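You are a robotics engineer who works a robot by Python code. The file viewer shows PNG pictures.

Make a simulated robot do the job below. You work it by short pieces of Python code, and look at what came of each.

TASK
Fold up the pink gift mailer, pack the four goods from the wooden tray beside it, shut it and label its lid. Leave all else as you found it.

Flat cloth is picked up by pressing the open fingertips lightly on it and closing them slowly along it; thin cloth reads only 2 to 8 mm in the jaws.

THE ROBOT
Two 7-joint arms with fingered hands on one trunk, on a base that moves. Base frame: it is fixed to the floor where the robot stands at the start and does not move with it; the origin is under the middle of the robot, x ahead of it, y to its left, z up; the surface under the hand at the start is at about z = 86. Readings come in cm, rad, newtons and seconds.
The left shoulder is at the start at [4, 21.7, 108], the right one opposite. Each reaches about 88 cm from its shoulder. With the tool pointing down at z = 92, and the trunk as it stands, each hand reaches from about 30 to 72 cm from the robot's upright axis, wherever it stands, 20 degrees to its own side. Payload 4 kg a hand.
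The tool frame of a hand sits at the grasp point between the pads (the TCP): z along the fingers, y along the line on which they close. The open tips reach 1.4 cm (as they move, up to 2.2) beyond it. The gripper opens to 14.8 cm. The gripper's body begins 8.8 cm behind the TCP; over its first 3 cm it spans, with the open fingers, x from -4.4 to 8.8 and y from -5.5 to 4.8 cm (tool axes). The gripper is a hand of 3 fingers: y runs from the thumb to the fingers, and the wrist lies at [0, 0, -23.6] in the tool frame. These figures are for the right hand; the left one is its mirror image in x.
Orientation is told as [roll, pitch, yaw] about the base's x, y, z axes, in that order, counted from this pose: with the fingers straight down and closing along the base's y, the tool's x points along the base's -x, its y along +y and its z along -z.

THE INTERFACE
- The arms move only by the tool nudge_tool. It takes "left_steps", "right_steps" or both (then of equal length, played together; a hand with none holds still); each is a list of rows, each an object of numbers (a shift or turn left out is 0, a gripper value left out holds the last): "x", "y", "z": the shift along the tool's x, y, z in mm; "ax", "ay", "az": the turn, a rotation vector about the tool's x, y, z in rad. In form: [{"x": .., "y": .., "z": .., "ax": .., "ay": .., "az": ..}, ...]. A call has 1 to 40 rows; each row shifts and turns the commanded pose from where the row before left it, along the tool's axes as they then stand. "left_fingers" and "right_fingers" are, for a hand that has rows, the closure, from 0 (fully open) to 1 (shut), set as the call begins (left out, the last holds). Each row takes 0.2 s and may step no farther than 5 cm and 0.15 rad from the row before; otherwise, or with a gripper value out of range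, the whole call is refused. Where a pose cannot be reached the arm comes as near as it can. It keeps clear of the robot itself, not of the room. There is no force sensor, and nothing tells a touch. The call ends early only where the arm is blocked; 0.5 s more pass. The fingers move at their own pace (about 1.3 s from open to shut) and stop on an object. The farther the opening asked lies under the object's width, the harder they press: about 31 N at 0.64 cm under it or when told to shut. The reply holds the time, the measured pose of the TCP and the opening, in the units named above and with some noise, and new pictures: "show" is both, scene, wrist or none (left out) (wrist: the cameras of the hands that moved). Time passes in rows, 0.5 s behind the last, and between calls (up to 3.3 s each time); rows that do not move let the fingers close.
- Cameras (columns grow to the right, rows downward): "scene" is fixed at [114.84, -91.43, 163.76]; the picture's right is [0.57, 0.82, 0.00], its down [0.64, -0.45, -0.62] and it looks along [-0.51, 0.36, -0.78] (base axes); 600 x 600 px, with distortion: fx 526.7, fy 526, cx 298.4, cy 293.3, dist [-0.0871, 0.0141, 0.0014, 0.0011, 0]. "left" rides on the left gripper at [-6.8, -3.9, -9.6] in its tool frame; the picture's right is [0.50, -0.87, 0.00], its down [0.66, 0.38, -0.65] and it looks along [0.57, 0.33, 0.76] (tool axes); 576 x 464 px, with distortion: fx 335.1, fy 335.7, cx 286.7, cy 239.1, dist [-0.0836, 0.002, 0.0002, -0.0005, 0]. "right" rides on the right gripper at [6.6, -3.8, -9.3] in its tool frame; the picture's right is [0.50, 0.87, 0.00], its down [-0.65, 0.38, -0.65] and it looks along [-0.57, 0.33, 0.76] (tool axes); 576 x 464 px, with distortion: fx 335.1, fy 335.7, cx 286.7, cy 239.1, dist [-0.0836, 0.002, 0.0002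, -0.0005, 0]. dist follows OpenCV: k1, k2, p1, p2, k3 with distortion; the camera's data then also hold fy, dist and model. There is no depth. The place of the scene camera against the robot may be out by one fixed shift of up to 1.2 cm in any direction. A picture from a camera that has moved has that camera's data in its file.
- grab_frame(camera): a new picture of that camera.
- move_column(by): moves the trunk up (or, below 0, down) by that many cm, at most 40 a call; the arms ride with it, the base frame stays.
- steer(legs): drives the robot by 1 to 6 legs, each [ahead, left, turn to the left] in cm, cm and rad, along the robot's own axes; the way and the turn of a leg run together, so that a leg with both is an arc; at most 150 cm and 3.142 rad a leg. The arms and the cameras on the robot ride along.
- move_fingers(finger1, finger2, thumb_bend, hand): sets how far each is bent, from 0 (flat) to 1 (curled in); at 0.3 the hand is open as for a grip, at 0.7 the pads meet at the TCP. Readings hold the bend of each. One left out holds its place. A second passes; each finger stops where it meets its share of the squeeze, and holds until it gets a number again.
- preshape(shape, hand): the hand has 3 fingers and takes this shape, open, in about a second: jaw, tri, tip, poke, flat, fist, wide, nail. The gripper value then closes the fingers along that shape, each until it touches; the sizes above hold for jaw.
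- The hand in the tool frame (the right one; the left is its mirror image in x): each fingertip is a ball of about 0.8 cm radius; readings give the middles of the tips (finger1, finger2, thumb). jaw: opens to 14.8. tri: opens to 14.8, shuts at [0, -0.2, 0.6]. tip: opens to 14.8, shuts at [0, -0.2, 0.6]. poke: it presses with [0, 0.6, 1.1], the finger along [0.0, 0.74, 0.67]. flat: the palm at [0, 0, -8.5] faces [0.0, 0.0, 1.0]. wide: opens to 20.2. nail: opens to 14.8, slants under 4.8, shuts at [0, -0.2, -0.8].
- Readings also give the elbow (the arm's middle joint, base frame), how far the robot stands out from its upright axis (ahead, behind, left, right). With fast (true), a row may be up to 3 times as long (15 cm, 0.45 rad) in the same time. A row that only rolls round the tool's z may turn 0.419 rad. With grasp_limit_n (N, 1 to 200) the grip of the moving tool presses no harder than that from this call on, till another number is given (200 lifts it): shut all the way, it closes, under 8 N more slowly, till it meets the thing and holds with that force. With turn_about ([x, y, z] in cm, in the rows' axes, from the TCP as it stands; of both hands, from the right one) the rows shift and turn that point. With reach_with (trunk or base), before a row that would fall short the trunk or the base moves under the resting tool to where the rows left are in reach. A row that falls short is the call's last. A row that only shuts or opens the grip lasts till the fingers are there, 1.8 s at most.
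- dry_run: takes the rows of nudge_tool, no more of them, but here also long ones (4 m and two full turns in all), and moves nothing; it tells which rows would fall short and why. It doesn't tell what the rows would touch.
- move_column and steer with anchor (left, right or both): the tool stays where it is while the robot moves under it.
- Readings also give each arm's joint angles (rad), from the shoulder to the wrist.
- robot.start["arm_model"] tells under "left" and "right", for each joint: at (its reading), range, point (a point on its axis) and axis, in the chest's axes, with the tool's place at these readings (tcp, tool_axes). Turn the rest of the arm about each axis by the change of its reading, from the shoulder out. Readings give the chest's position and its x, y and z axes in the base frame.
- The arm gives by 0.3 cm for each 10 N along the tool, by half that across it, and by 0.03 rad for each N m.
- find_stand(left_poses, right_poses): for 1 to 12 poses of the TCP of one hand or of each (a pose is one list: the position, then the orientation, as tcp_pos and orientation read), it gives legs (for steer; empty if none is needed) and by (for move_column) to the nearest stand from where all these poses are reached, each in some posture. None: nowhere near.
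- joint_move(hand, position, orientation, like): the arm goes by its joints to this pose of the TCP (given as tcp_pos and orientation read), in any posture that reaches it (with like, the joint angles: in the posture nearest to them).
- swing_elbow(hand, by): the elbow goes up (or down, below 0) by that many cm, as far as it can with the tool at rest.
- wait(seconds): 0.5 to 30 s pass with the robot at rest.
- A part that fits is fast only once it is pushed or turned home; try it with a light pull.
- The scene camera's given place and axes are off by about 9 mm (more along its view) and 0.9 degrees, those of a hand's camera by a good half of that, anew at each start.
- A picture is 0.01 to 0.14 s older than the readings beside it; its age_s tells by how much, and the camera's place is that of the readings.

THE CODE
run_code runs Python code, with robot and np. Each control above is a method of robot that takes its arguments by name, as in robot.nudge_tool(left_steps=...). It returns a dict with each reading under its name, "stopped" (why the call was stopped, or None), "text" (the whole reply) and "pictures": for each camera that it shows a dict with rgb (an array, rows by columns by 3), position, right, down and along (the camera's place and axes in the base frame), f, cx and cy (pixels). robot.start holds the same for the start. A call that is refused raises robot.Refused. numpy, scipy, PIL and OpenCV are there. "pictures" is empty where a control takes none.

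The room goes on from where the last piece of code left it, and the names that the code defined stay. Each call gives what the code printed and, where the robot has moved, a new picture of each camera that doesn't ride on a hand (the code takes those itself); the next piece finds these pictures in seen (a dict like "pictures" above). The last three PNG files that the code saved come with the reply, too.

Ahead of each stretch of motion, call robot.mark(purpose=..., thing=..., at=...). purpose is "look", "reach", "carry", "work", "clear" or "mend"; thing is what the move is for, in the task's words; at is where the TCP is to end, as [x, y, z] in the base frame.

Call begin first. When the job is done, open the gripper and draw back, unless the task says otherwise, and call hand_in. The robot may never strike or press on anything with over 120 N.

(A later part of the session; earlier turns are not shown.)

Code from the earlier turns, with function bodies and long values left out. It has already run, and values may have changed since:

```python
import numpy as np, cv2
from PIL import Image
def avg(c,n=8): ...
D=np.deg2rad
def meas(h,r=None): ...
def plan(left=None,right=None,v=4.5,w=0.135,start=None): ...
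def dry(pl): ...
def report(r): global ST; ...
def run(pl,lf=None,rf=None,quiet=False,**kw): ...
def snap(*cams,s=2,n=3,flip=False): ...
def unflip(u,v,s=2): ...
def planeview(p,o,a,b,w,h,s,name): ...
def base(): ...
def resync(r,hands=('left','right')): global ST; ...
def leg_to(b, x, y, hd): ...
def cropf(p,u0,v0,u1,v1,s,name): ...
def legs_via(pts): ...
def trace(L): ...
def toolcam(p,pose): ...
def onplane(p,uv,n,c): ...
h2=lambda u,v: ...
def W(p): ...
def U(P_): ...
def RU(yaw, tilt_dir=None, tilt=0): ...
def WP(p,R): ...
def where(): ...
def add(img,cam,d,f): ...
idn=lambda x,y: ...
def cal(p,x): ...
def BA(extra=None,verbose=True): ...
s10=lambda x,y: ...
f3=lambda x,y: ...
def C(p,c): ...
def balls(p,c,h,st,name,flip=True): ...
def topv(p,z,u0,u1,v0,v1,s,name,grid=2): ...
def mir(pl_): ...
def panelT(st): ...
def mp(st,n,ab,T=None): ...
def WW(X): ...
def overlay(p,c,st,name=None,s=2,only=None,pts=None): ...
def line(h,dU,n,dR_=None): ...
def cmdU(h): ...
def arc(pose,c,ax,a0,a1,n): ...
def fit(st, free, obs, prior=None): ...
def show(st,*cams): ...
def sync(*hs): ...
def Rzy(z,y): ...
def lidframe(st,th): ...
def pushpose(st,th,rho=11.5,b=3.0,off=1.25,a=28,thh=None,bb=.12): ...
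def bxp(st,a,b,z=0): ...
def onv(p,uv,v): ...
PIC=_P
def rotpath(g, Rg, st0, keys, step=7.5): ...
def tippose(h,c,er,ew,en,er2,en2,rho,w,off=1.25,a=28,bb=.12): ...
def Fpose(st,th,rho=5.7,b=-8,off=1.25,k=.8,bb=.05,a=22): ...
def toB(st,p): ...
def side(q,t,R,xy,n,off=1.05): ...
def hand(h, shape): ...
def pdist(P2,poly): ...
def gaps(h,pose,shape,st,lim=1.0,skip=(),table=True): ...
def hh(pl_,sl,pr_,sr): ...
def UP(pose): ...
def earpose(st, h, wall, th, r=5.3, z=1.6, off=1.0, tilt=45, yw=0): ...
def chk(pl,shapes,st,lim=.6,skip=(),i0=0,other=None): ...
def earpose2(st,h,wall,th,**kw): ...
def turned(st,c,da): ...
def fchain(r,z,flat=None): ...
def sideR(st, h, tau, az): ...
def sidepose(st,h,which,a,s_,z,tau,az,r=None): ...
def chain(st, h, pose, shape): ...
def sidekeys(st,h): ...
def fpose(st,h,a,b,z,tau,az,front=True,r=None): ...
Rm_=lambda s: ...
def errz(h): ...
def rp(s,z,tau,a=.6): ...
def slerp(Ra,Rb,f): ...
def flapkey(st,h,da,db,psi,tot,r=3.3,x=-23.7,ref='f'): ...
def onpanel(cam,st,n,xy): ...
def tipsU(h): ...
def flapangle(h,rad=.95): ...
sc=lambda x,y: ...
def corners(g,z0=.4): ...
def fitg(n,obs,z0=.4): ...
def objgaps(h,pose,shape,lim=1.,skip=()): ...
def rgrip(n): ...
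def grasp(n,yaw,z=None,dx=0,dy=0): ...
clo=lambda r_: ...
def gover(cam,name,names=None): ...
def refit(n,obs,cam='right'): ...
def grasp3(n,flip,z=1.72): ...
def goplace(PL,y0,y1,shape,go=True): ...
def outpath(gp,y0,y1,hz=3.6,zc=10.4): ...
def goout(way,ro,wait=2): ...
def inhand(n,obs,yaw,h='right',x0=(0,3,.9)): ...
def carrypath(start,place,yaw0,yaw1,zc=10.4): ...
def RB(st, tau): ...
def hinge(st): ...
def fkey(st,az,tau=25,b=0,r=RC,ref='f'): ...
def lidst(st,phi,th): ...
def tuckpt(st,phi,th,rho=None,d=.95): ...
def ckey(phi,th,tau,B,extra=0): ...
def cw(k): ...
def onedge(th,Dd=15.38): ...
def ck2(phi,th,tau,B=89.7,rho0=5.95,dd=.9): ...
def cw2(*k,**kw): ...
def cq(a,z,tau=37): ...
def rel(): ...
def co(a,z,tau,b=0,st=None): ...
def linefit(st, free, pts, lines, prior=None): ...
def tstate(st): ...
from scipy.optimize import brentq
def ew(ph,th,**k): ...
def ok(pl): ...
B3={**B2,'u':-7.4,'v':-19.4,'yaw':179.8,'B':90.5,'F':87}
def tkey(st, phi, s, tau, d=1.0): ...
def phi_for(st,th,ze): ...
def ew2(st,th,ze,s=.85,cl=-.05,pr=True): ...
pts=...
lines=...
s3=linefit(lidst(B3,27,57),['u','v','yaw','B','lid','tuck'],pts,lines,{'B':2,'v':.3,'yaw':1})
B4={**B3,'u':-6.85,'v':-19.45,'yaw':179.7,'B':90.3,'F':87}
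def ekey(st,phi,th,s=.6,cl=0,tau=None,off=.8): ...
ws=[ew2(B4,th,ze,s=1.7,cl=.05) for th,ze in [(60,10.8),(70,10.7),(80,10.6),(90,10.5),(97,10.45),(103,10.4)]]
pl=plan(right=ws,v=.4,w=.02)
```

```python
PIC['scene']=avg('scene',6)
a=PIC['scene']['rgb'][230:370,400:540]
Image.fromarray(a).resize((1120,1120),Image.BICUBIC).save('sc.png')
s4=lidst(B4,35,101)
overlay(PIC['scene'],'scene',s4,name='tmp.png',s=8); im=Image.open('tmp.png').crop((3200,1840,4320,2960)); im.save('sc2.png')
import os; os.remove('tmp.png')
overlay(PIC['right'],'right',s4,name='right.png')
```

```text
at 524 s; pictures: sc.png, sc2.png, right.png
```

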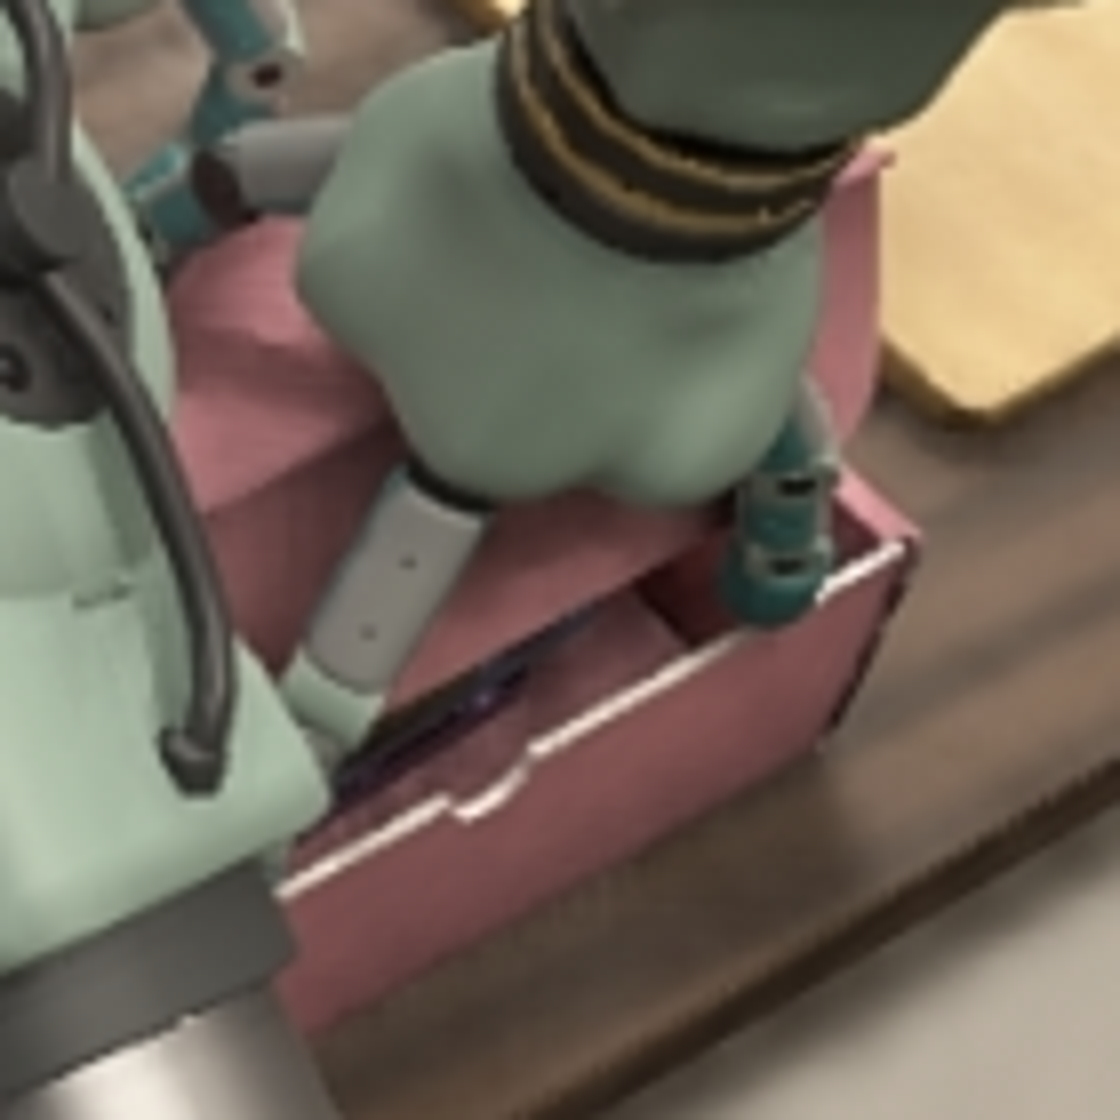

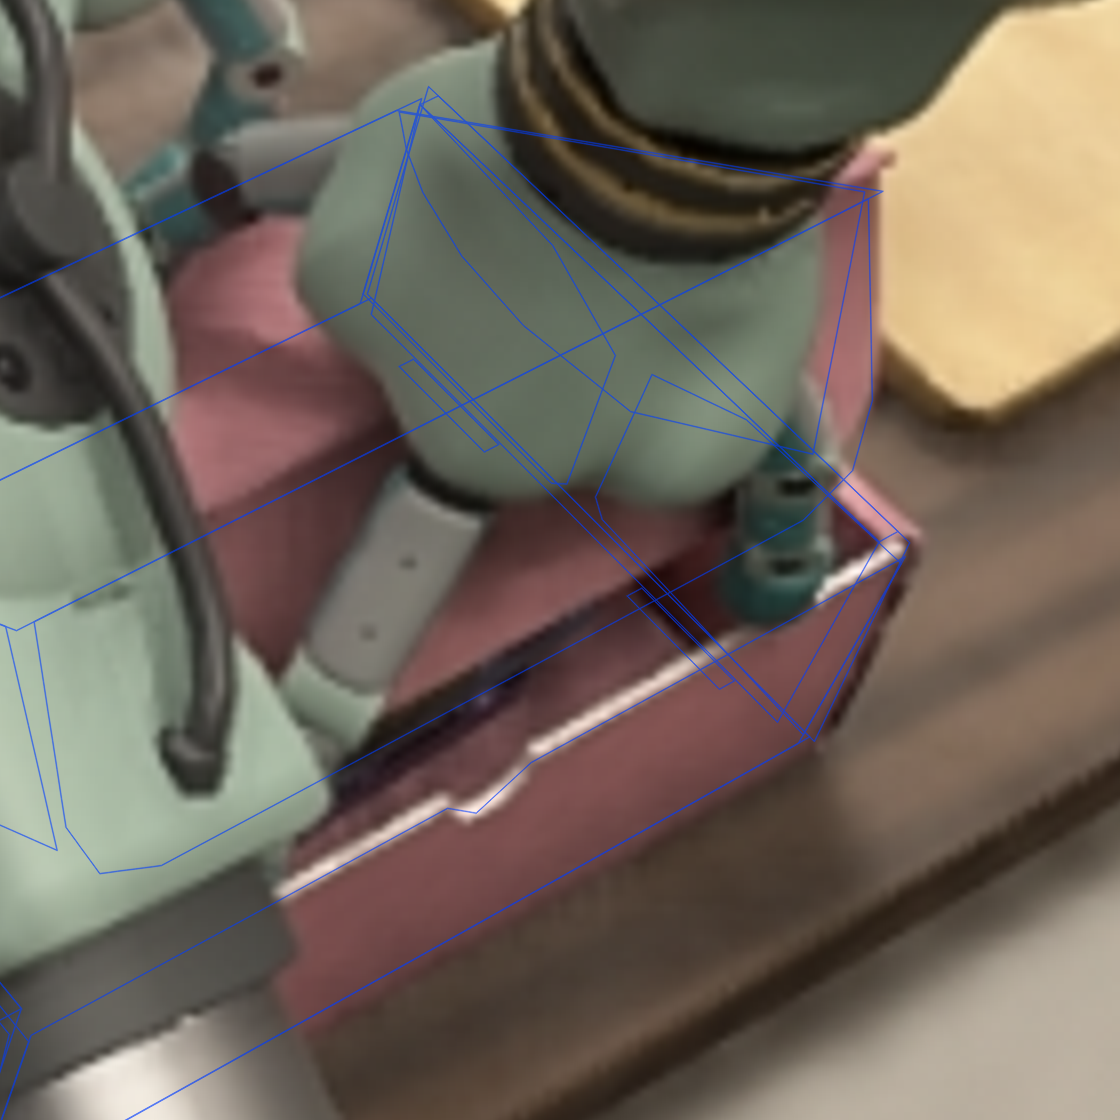

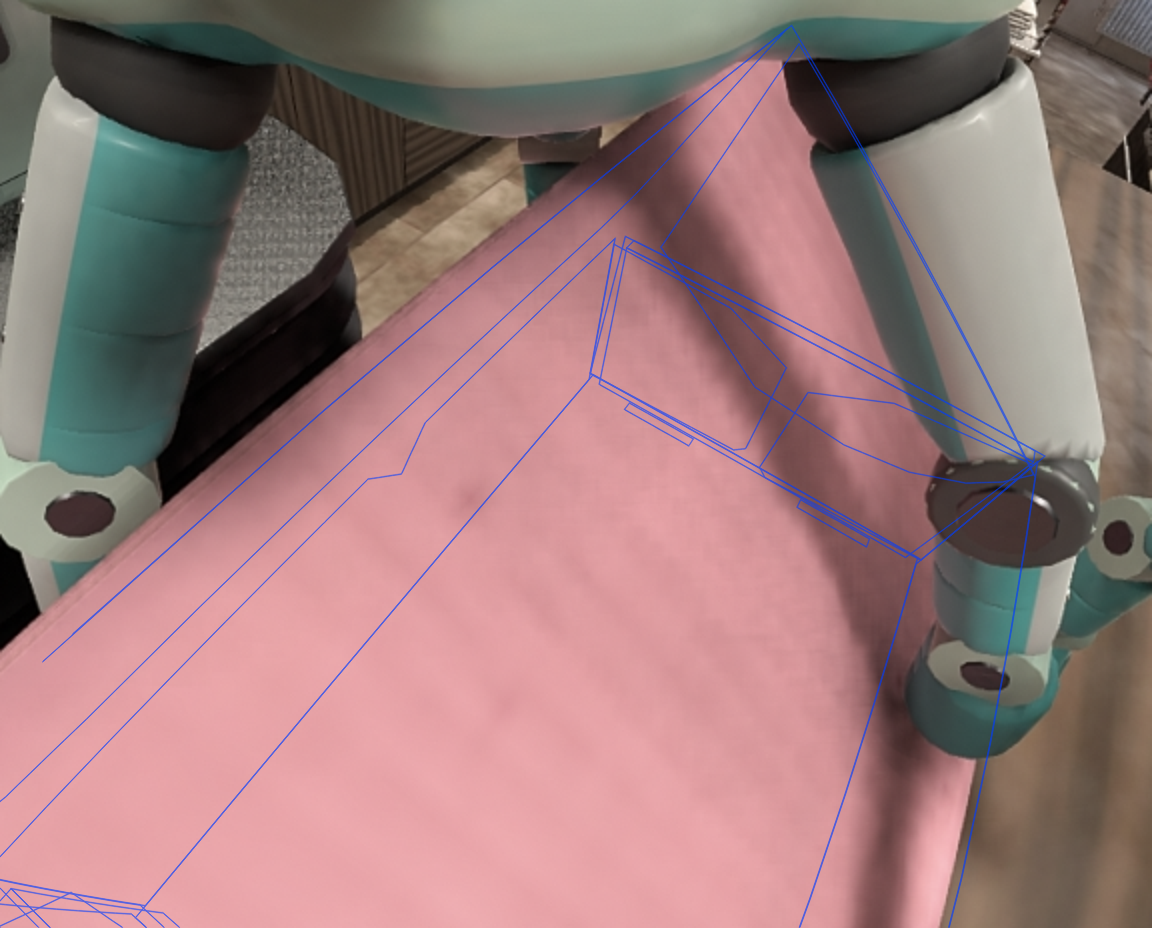

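```python
def phi_th(st,b_,t_):
    T_=np.array(b_)+12.3*np.array([-np.cos(D(t_)),np.sin(D(t_))])-hinge(st); return np.rad2deg(np.arctan2(T_[1],T_[0])-np.arcsin(.88/np.hypot(*T_)))
ks=[((7.6,8.6),8),((7.65,8.6),6),((7.7,8.6),4.5),((7.85,8.6),3.6)]
for b_,t_ in ks: print(round(phi_th(B4,b_,t_),1),hh(cmdU('left'),(5,5,5),fkey(B4,b_,t_,r=8.2),(8.2,)*3))
pl=plan(right=[co(*b_,t_,st=B4) for b_,t_ in ks],v=.2,w=.012); print(len(pl['right']))
if ok(pl):
    robot.mark(purpose='work',thing='lid of the pink gift mailer',at=pl['right'][-1][0].round(1).tolist())
    r=run(pl)
    print(toB(B4,tipsU('right')).round(2)); print(toB(B4,tipsU('left')).round(2))
    snap('right',flip=True); PIC['scene']=avg('scene',5)
    Image.fromarray(PIC['scene']['rgb'][230:370,400:540]).resize((1120,1120),Image.BICUBIC).save('sc.png')
```

```text
33.5 (2.99, 'body', 'thmid')
28.4 (2.92, 'body', 'thmid')
23.9 (2.91, 'body', 'thmid')
20.4 (3.02, 'body', 'thmid')
11
every row is in reach
right fingertips at the last pose, as now bent (base frame): [[89.0, -35.3, 94.6], [87.6, -49.5, 94.6], [76.1, -41.1, 95.4]]
left pos [ 69.59 -40.4   93.  ] err [-0.05  0.05 -0.13] rot err [-0.0, -0.002, -0.001] gap 8.42 bend [0.47, 0.47, 0.47] q [2.117, 0.042, -2.026, 1.14, -1.442, 1.756, 0.387]
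right pos [ 84.12 -42.01  95.76] err [-0.18 -0.06  0.16] rot err [0.001, 0.021, 0.001] gap 14.77 bend [0.31, 0.3, 0.3] q [2.196, 0.25, -1.707, 1.833, -1.602, 1.742, 0.99]
t 526.9 stopped: None ["right joints allow a turn about the tool's z of: [1.92, -3.84]"]
[[ 7.55  6.95  8.67]
 [ 7.69 -7.14  8.66]
 [-4.83 -0.13  9.87]]
[[ -8.38  -4.15   6.26]
 [ -8.49   4.48   6.3 ]
 [-16.     0.01   6.3 ]]
at 527 s; pictures: scene, right.png, sc.png
```

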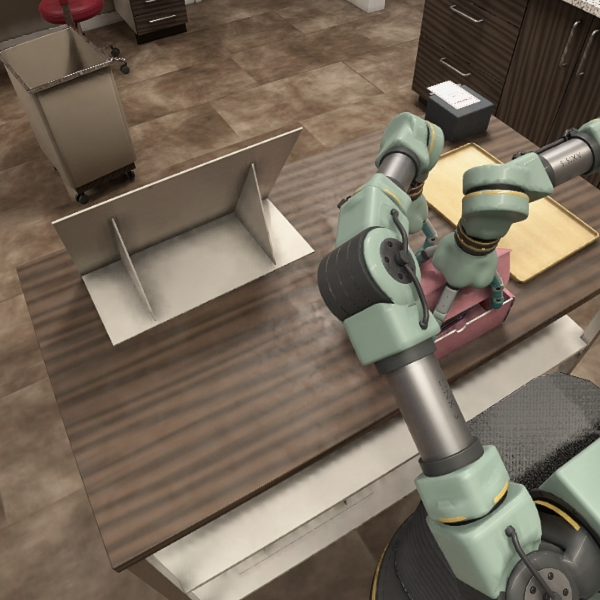

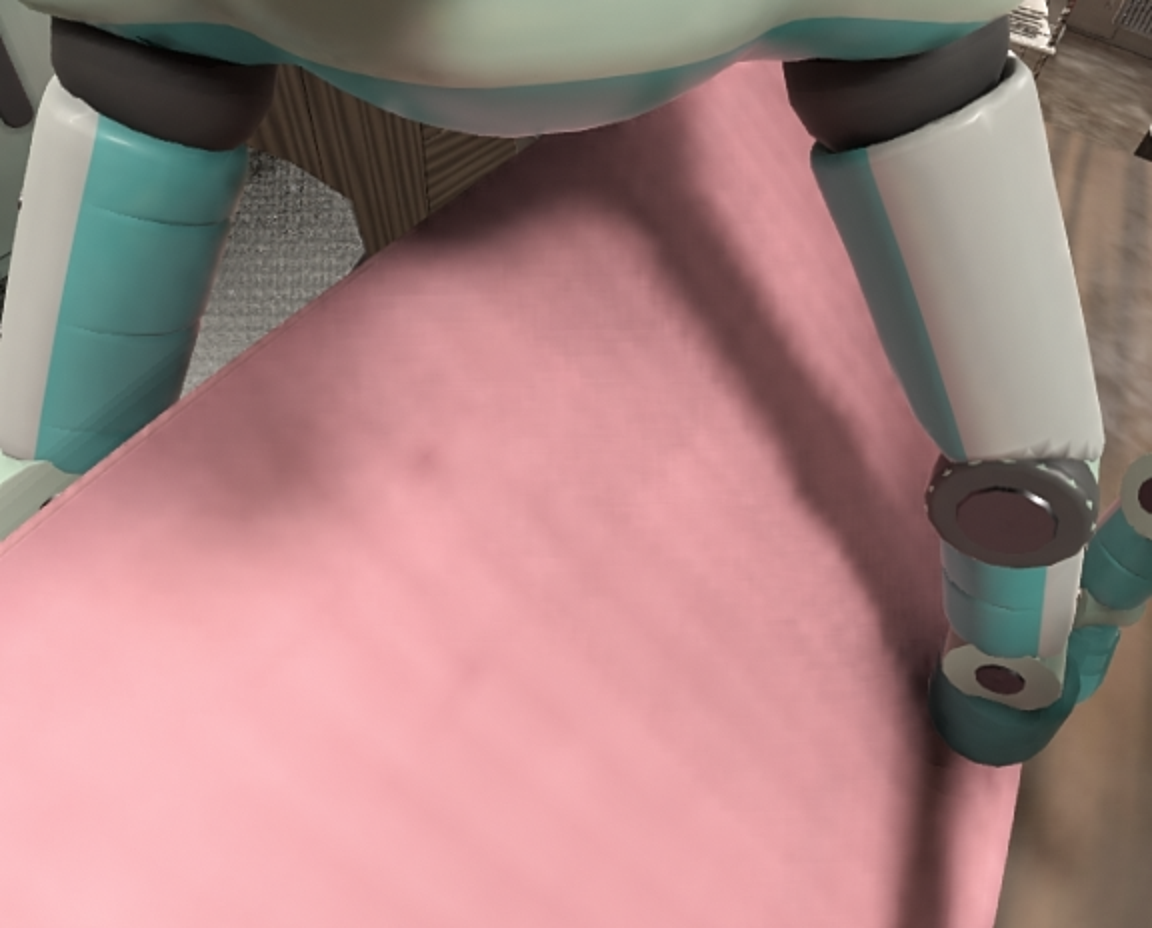

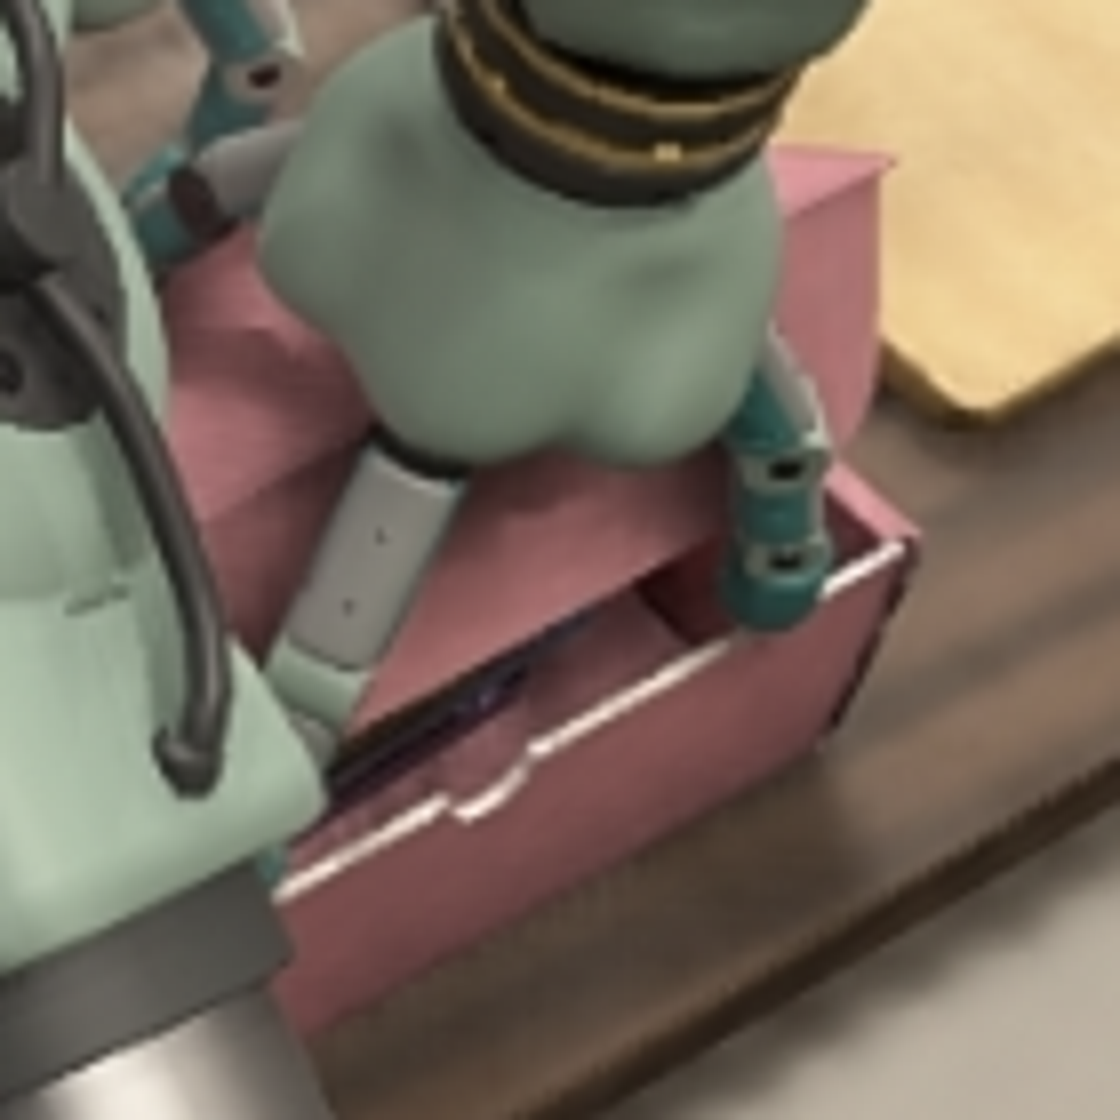

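```python
ks=[((7.9,8.65),2),((7.95,8.65),.4)]
for b_,t_ in ks: print(round(phi_th(B4,b_,t_),1),hh(cmdU('left'),(5,5,5),fkey(B4,b_,t_,r=8.2),(8.2,)*3))
pl=plan(right=[co(*b_,t_,st=B4) for b_,t_ in ks],v=.2,w=.012); print(len(pl['right']))
def look():
    print(toB(B4,tipsU('right')).round(2)); print(toB(B4,tipsU('left')).round(2))
    snap('left','right',flip=True); PIC['scene']=avg('scene',5)
    Image.fromarray(PIC['scene']['rgb'][230:370,400:540]).resize((1120,1120),Image.BICUBIC).save('sc.png')
if ok(pl):
    robot.mark(purpose='work',thing='lid of the pink gift mailer',at=pl['right'][-1][0].round(1).tolist())
    r=run(pl); look()
```

```text
15.9 (3.01, 'body', 'thmid')
10.3 (3.05, 'body', 'thmid')
6
every row is in reach
right fingertips at the last pose, as now bent (base frame): [[89.0, -35.4, 94.6], [87.7, -49.4, 94.7], [75.8, -41.1, 94.9]]
left pos [ 69.79 -40.52  93.16] err [ 0.15 -0.07  0.03] rot err [-0.003, -0.002, -0.003] gap 8.48 bend [0.47, 0.47, 0.47] q [2.117, 0.04, -2.028, 1.14, -1.442, 1.758, 0.386]
right pos [ 84.15 -42.01  95.71] err [-0.2  -0.06  0.29] rot err [0.0, 0.032, 0.003] gap 14.78 bend [0.3, 0.3, 0.3] q [2.183, 0.246, -1.712, 1.796, -1.576, 1.763, 0.944]
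t 528.6 stopped: None ["right joints allow a turn about the tool's z of: [2.094, -3.84]"]
[[ 7.72  7.08  8.78]
 [ 7.77 -7.13  8.81]
 [-4.46 -0.09  9.15]]
[[ -8.28  -4.29   6.46]
 [ -8.29   4.38   6.42]
 [-15.79  -0.08   6.46]]
at 529 s; pictures: scene, left.png, right.png, sc.png
```

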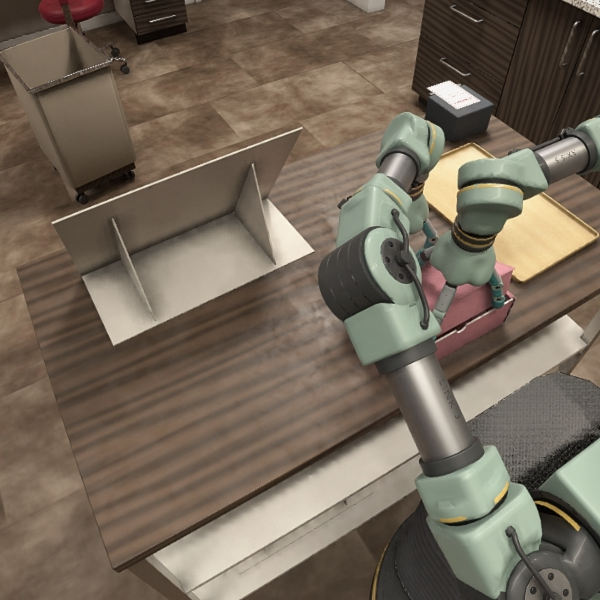

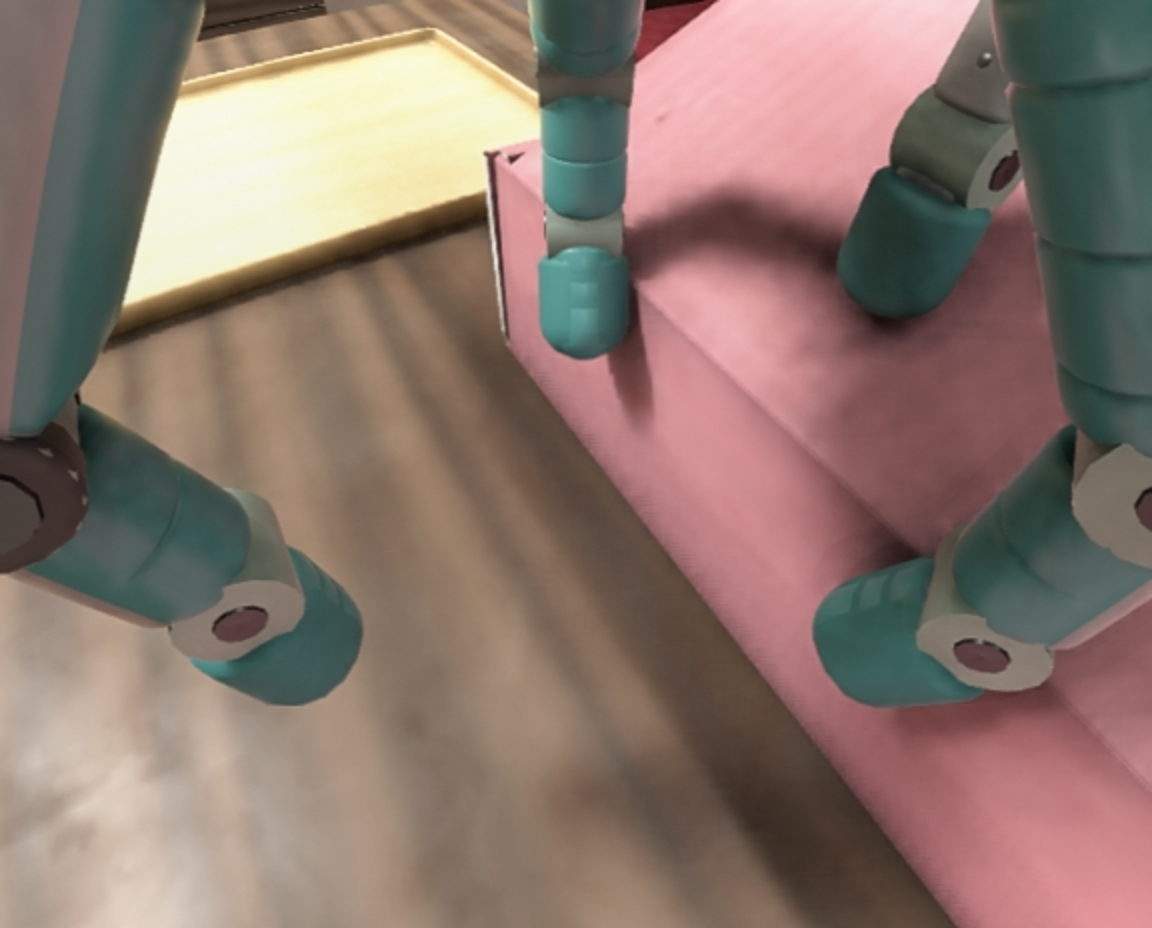

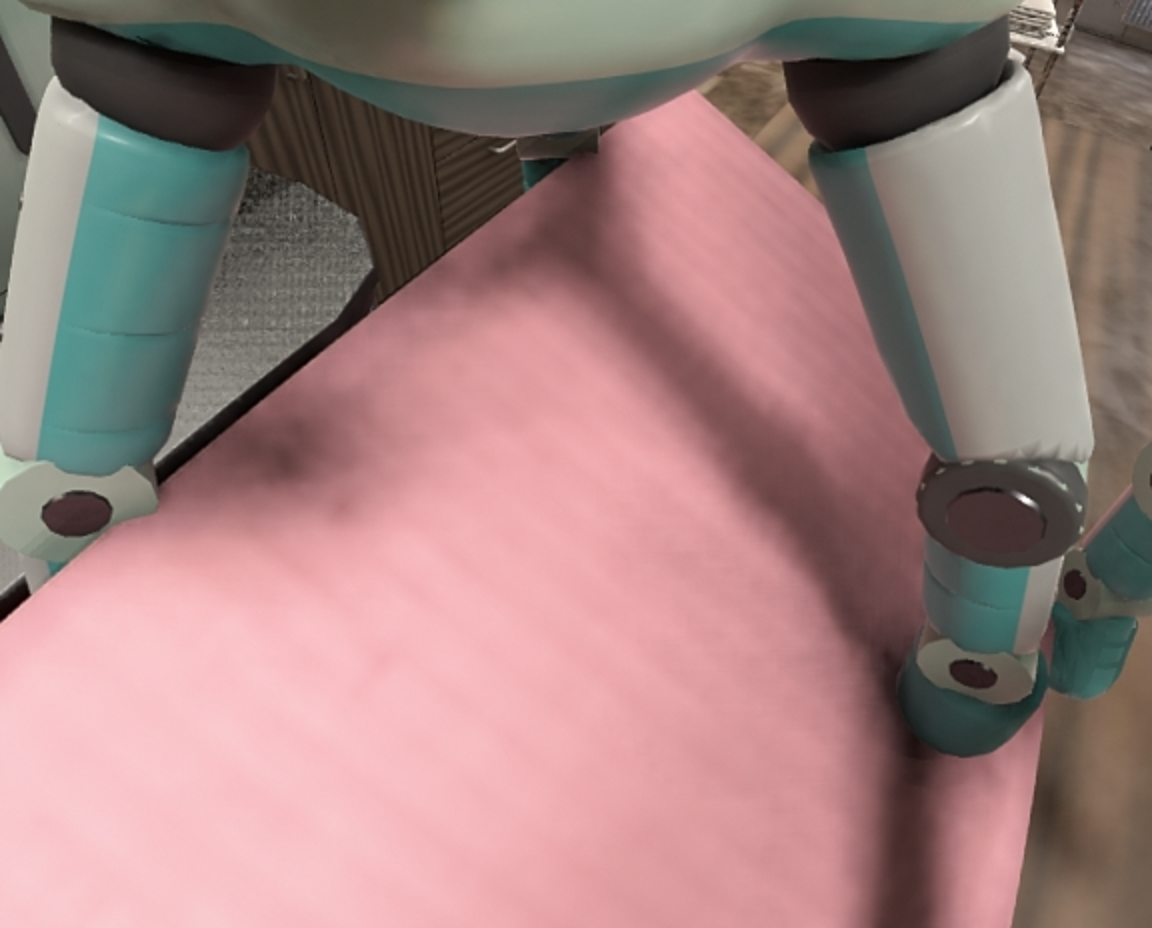

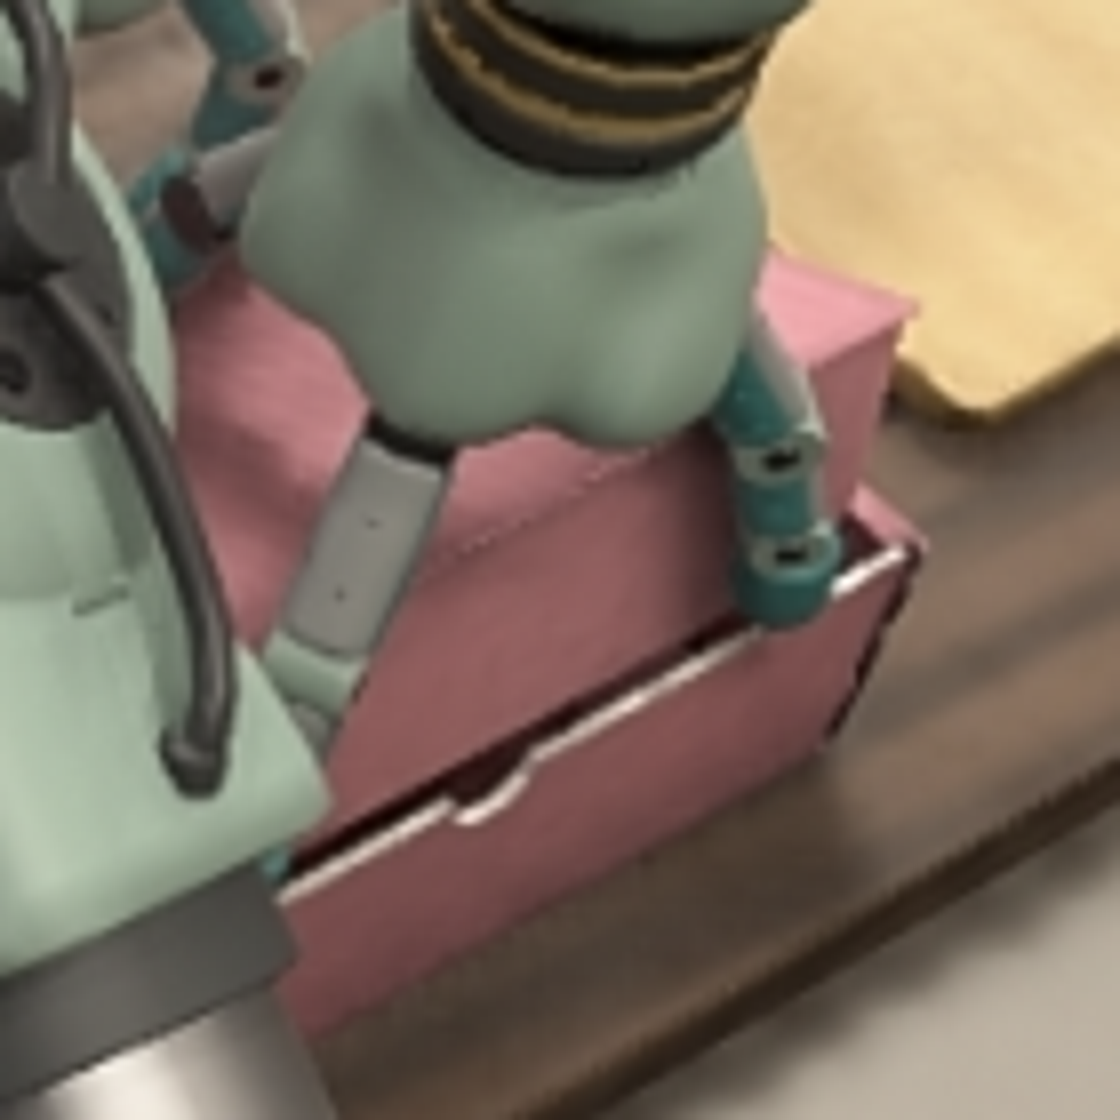

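```python
def sx(x,y): return (800+x/4,460+y/4)
pts=[('left','lid',(-14.8,10.75),(511,164)),('left','oP',(-7.8,19.05),(486,153)),('left','oP',(-7.8,11.85),(506,343)),('scene','lid',(-29.75,10.75),sx(918,307)),('right','lid',(-29.75,-10.75),(690,88)),('scene','oP',(7.8,19.05),sx(926,543))]
lines=[('scene','tuck',(-36.35,-8.3),(-36.35,8.3),[sx(735,611),sx(520,730),sx(300,848)]),('scene','F',(14.85,-11.5),(14.85,11.5),[sx(895,555),sx(600,718),sx(290,890)]),('scene','base',(7.65,-11.85),(7.65,11.85),[sx(800,765),sx(560,898),sx(330,1028)]),('right','tuck',(-29.75,-10.35),(-29.75,10.35),[(520,197),(380,303),(20,607)]),('left','lid',(-14.8,10.75),(-29.75,10.75),[(645,58),(714,3)]),('left','base',(-7.65,11.85),(-7.65,-11.85),[(600,463),(800,722),(945,915)])]
s5=linefit(lidst(B4,25,104),['u','v','yaw','B','F','lid','tuck'],pts,lines,{'B':2,'v':.3,'yaw':1})
tstate(s5); show(s5,'left','right')
print(gaps('right',UP(meas('right')),(8.2,)*3,s5,lim=.8))
```

```text
{'u': (-7.09, 0.07), 'v': (-19.52, 0.1), 'yaw': (179.56, 0.31), 'B': (92.0, 0.77), 'F': (89.42, 1.03), 'lid': (61.76, 0.97), 'tuck': (106.66, 1.26)}
res [-0.7  0.7  0.2  1.2  0.3  0.8 -0.6  0.   0.4  2.3 -0.9  0.6 -0.1  0.1  0.  -0.2 -0.1  0.3  1.4  1.2  1.3  0.9  1.   0.2  0.2 -0.2  0.9  0.6  1.1
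 -0.  -0.2 -0.1  0.8  0.  -0.   0. ]
phi 26.2 theta 106.7 hinge [-7.16  7.25] crease [ 6.25 13.86] edge [7.35 7.35] F top [7.97 7.3 ]
{('F', 'f1tip'): 0.41, ('F', 'f2tip'): 0.44, ('lid', 'f1prox'): 0.61, ('lid', 'f1mid'): -0.06, ('lid', 'f2prox'): 0.66, ('lid', 'f2mid'): 0.01, ('lid', 'thdist'): 0.15, ('lid', 'thtip'): -0.42, ('tuck', 'f1prox'): 0.61, ('tuck', 'f1mid'): -0.06, ('tuck', 'f1dist'): -0.36, ('tuck', 'f1tip'): -0.53, ('tuck', 'f2prox'): 0.66, ('tuck', 'f2mid'): 0.01, ('tuck', 'f2dist'): -0.27, ('tuck', 'f2tip'): -0.44}
at 529 s; pictures: left.png, right.png
```

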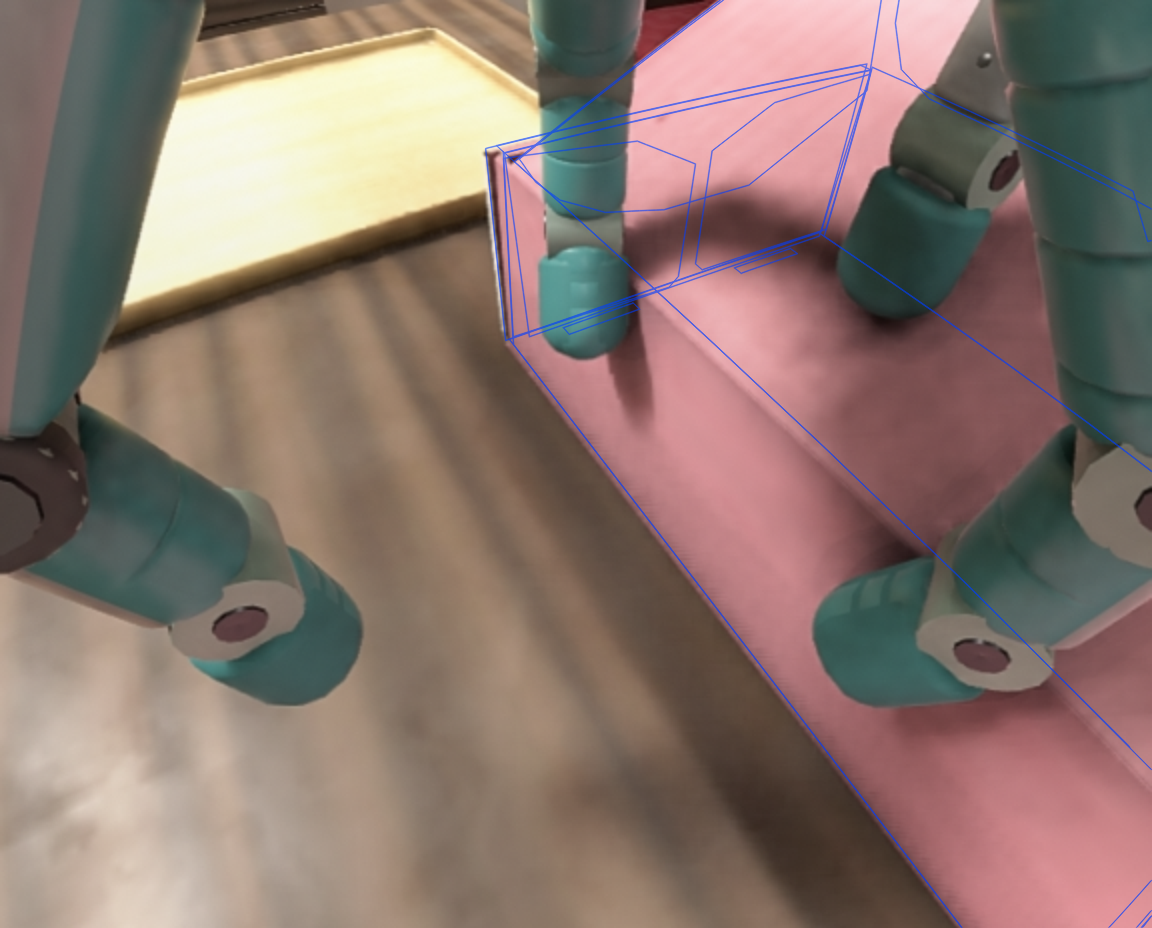

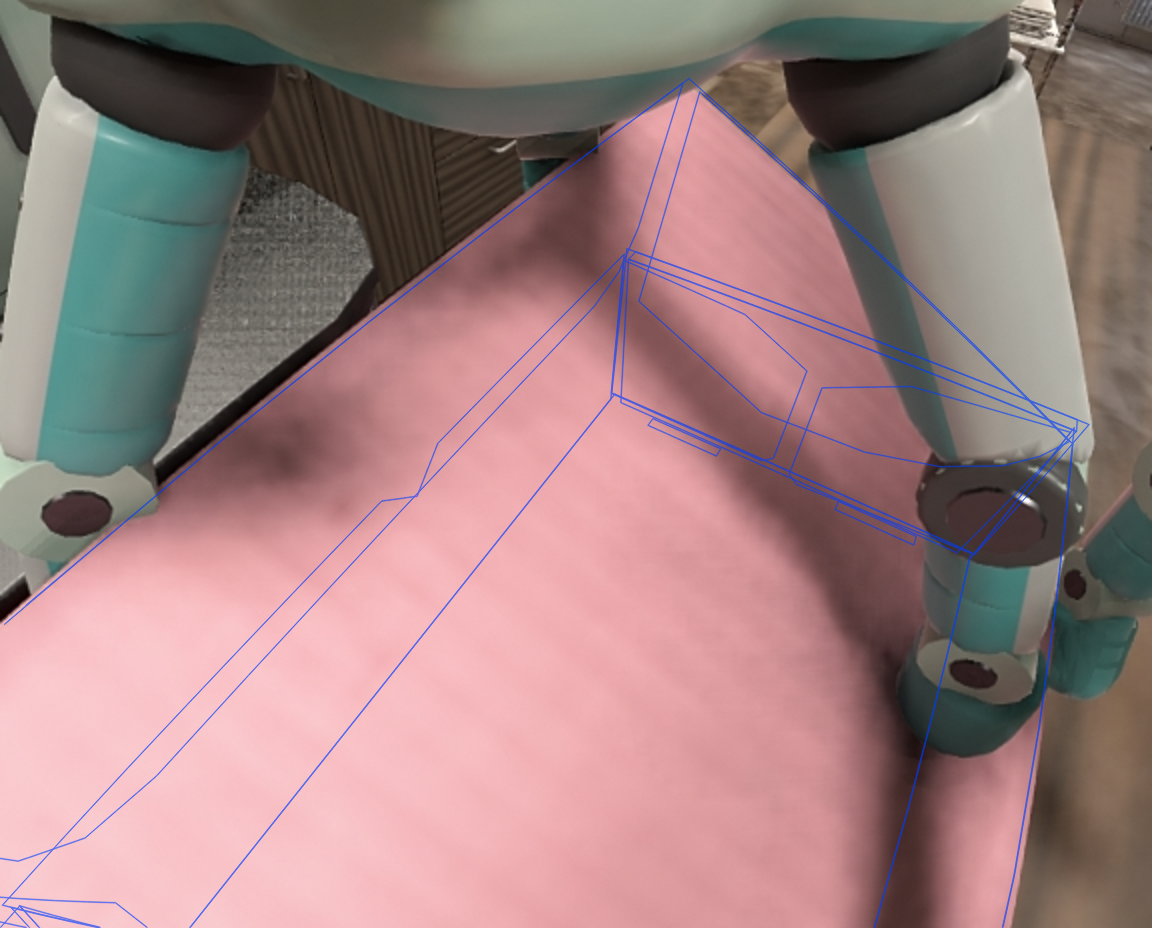

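```python
ks=[((8.0,8.4),.3),((8.1,8.2),0.0)]
pl=plan(right=[co(*b_,t_,st=B4) for b_,t_ in ks],v=.1,w=.012); print(len(pl['right']))
if ok(pl):
    robot.mark(purpose='work',thing='lid of the pink gift mailer',at=pl['right'][-1][0].round(1).tolist())
    r=run(pl); look()
```

```text
7
every row is in reach
right fingertips at the last pose, as now bent (base frame): [[89.2, -35.3, 94.2], [87.8, -49.4, 94.2], [76.4, -41.1, 94.1]]
left pos [ 69.81 -40.52  93.13] err [ 0.17 -0.07  0.  ] rot err [-0.001, 0.0, -0.003] gap 8.39 bend [0.47, 0.48, 0.47] q [2.115, 0.04, -2.028, 1.14, -1.443, 1.756, 0.386]
right pos [ 84.36 -41.92  95.42] err [-0.14  0.05  0.48] rot err [-0.001, 0.04, 0.003] gap 14.7 bend [0.3, 0.3, 0.3] q [2.178, 0.25, -1.71, 1.806, -1.578, 1.754, 0.953]
t 530.1 stopped: None ["right joints allow a turn about the tool's z of: [2.094, -3.84]"]
[[ 7.92  7.19  8.47]
 [ 7.97 -7.02  8.53]
 [-4.31 -0.    8.97]]
[[ -8.17  -4.3    6.39]
 [ -8.28   4.32   6.46]
 [-15.77  -0.07   6.44]]
at 530 s; pictures: scene, left.png, right.png, sc.png
```

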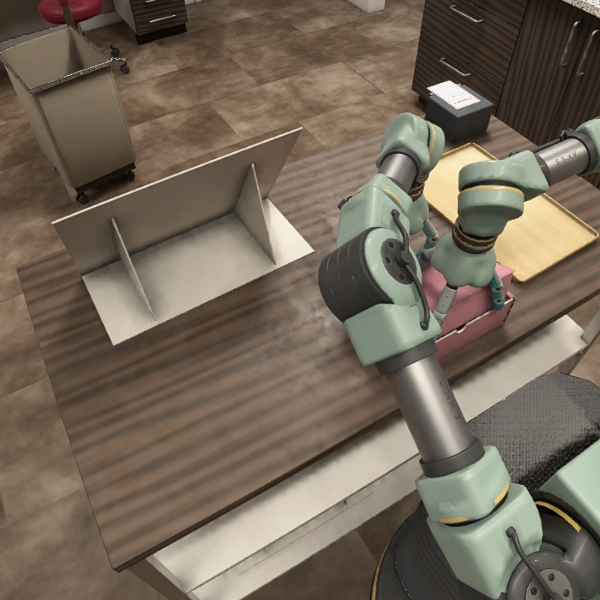

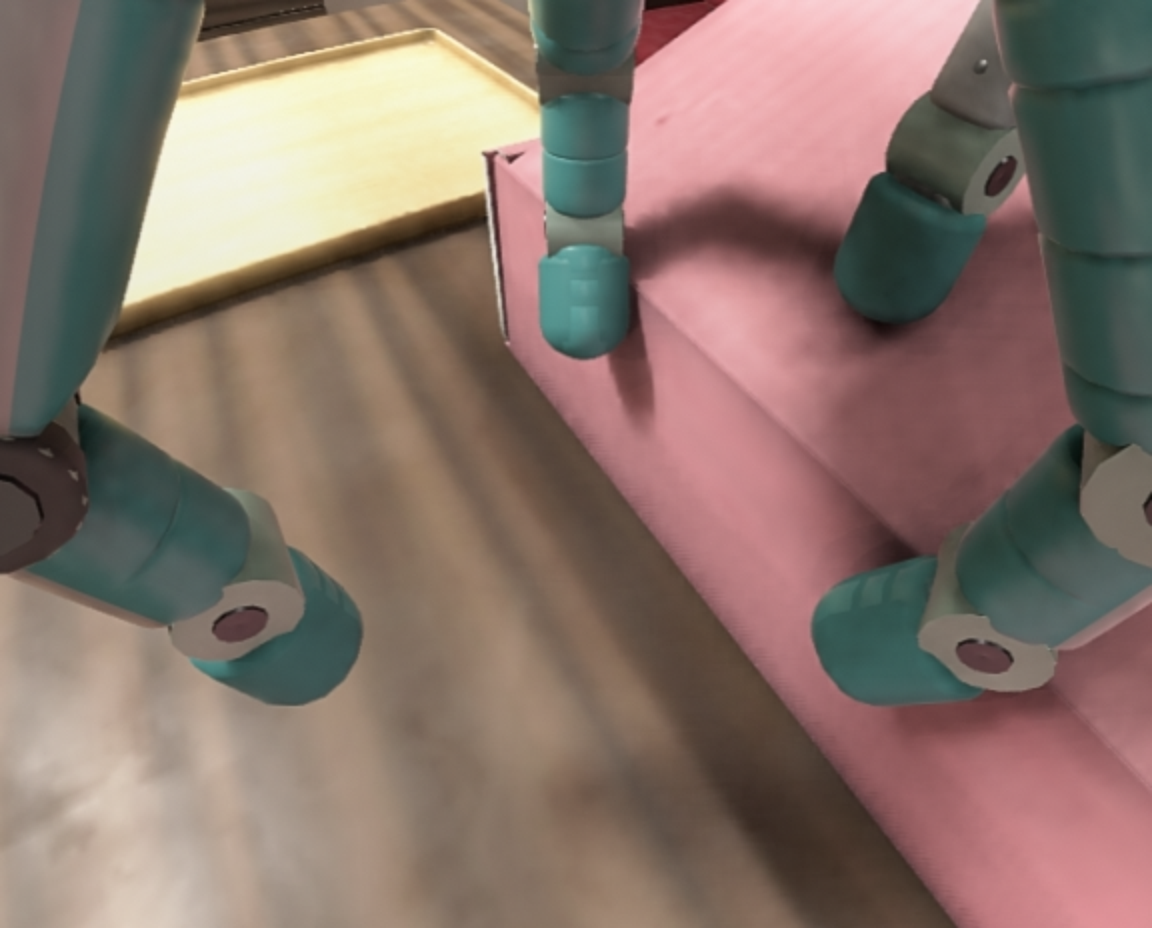

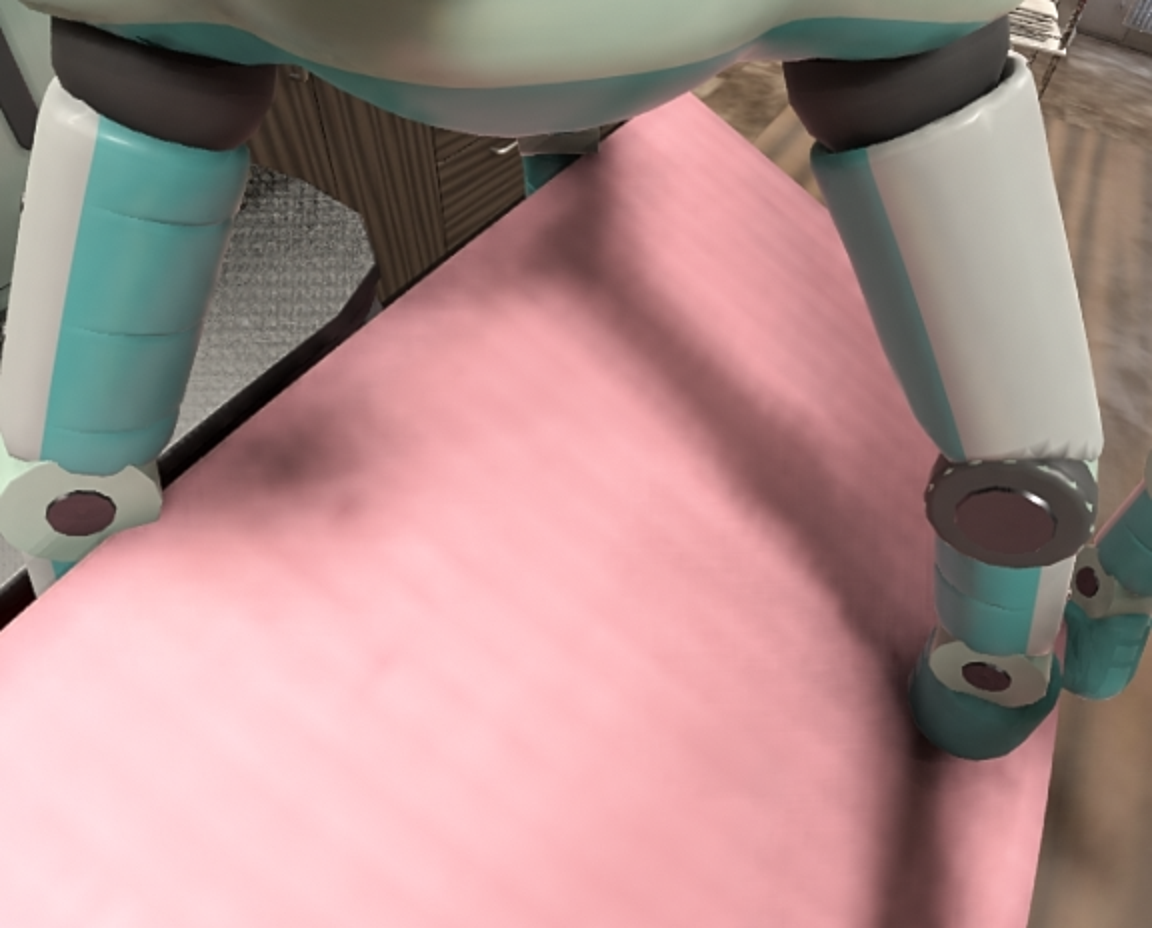

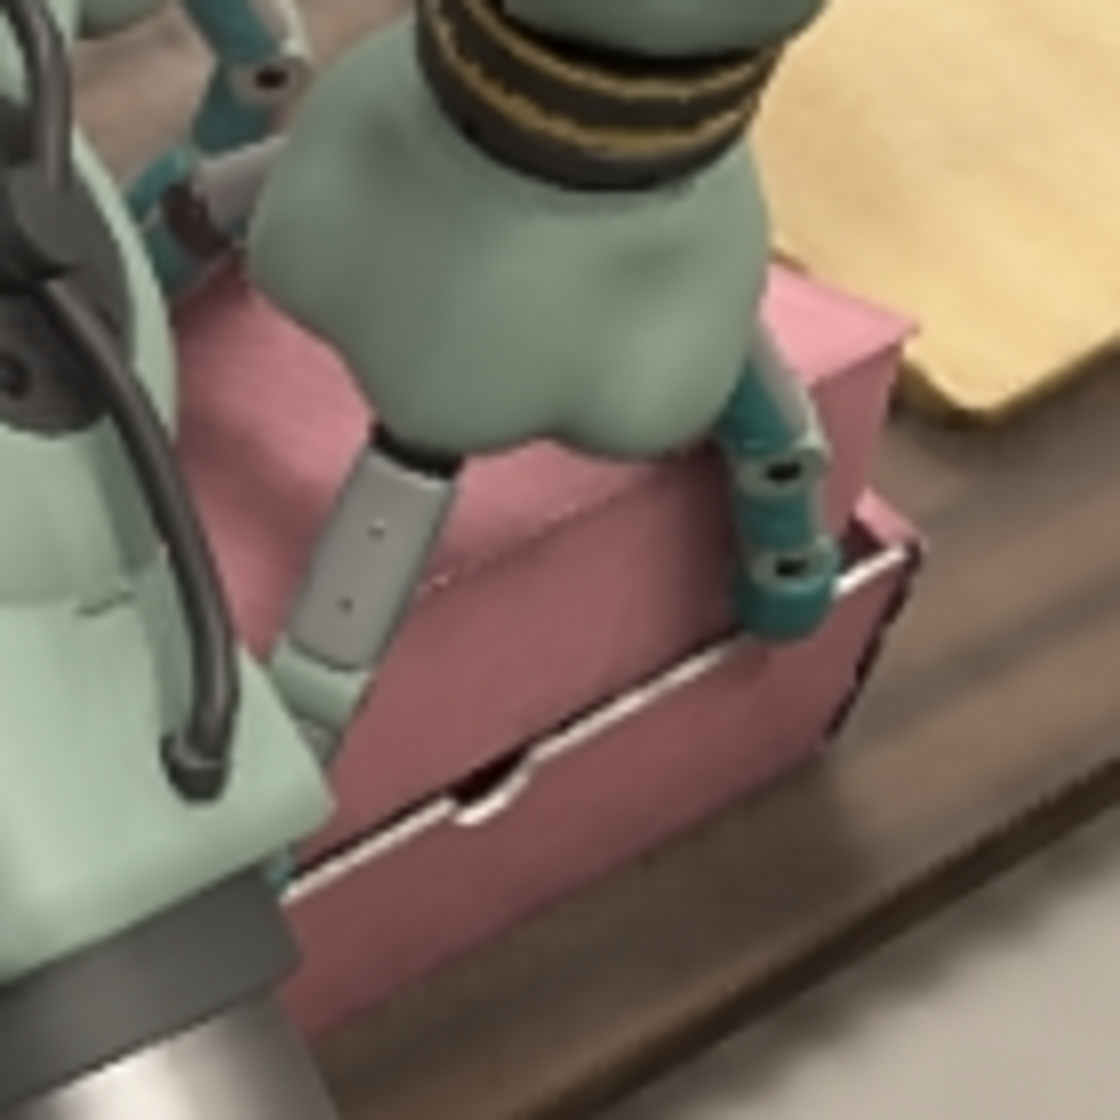

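```python
ks=[((8.6,8.25),0.0),((9.3,8.4),0.0),((10.6,8.6),0.0)]
pl=plan(right=[co(*b_,t_,st=B4) for b_,t_ in ks],v=.25,w=.012); print(len(pl['right']))
if ok(pl):
    robot.mark(purpose='work',thing='lid of the pink gift mailer',at=pl['right'][-1][0].round(1).tolist())
    r=run(pl); look()
```

```text
12
every row is in reach
right fingertips at the last pose, as now bent (base frame): [[91.7, -35.5, 94.6], [90.3, -49.7, 94.6], [78.8, -41.4, 94.6]]
left pos [ 69.74 -40.28  93.  ] err [ 0.1   0.17 -0.13] rot err [-0.001, -0.002, -0.0] gap 8.4 bend [0.47, 0.47, 0.47] q [2.117, 0.042, -2.026, 1.145, -1.442, 1.754, 0.394]
right pos [ 86.85 -42.32  95.23] err [-0.14 -0.11 -0.11] rot err [-0.004, 0.012, 0.001] gap 14.69 bend [0.3, 0.3, 0.3] q [2.178, 0.255, -1.677, 1.871, -1.55, 1.754, 1.025]
t 533.1 stopped: None ["right joints allow a turn about the tool's z of: [1.92, -4.014]"]
[[10.47  7.03  8.4 ]
 [10.49 -7.18  8.46]
 [-1.71 -0.17  8.66]]
[[ -8.25  -4.06   6.26]
 [ -8.38   4.55   6.33]
 [-15.86   0.14   6.3 ]]
at 533 s; pictures: scene, left.png, right.png, sc.png
```

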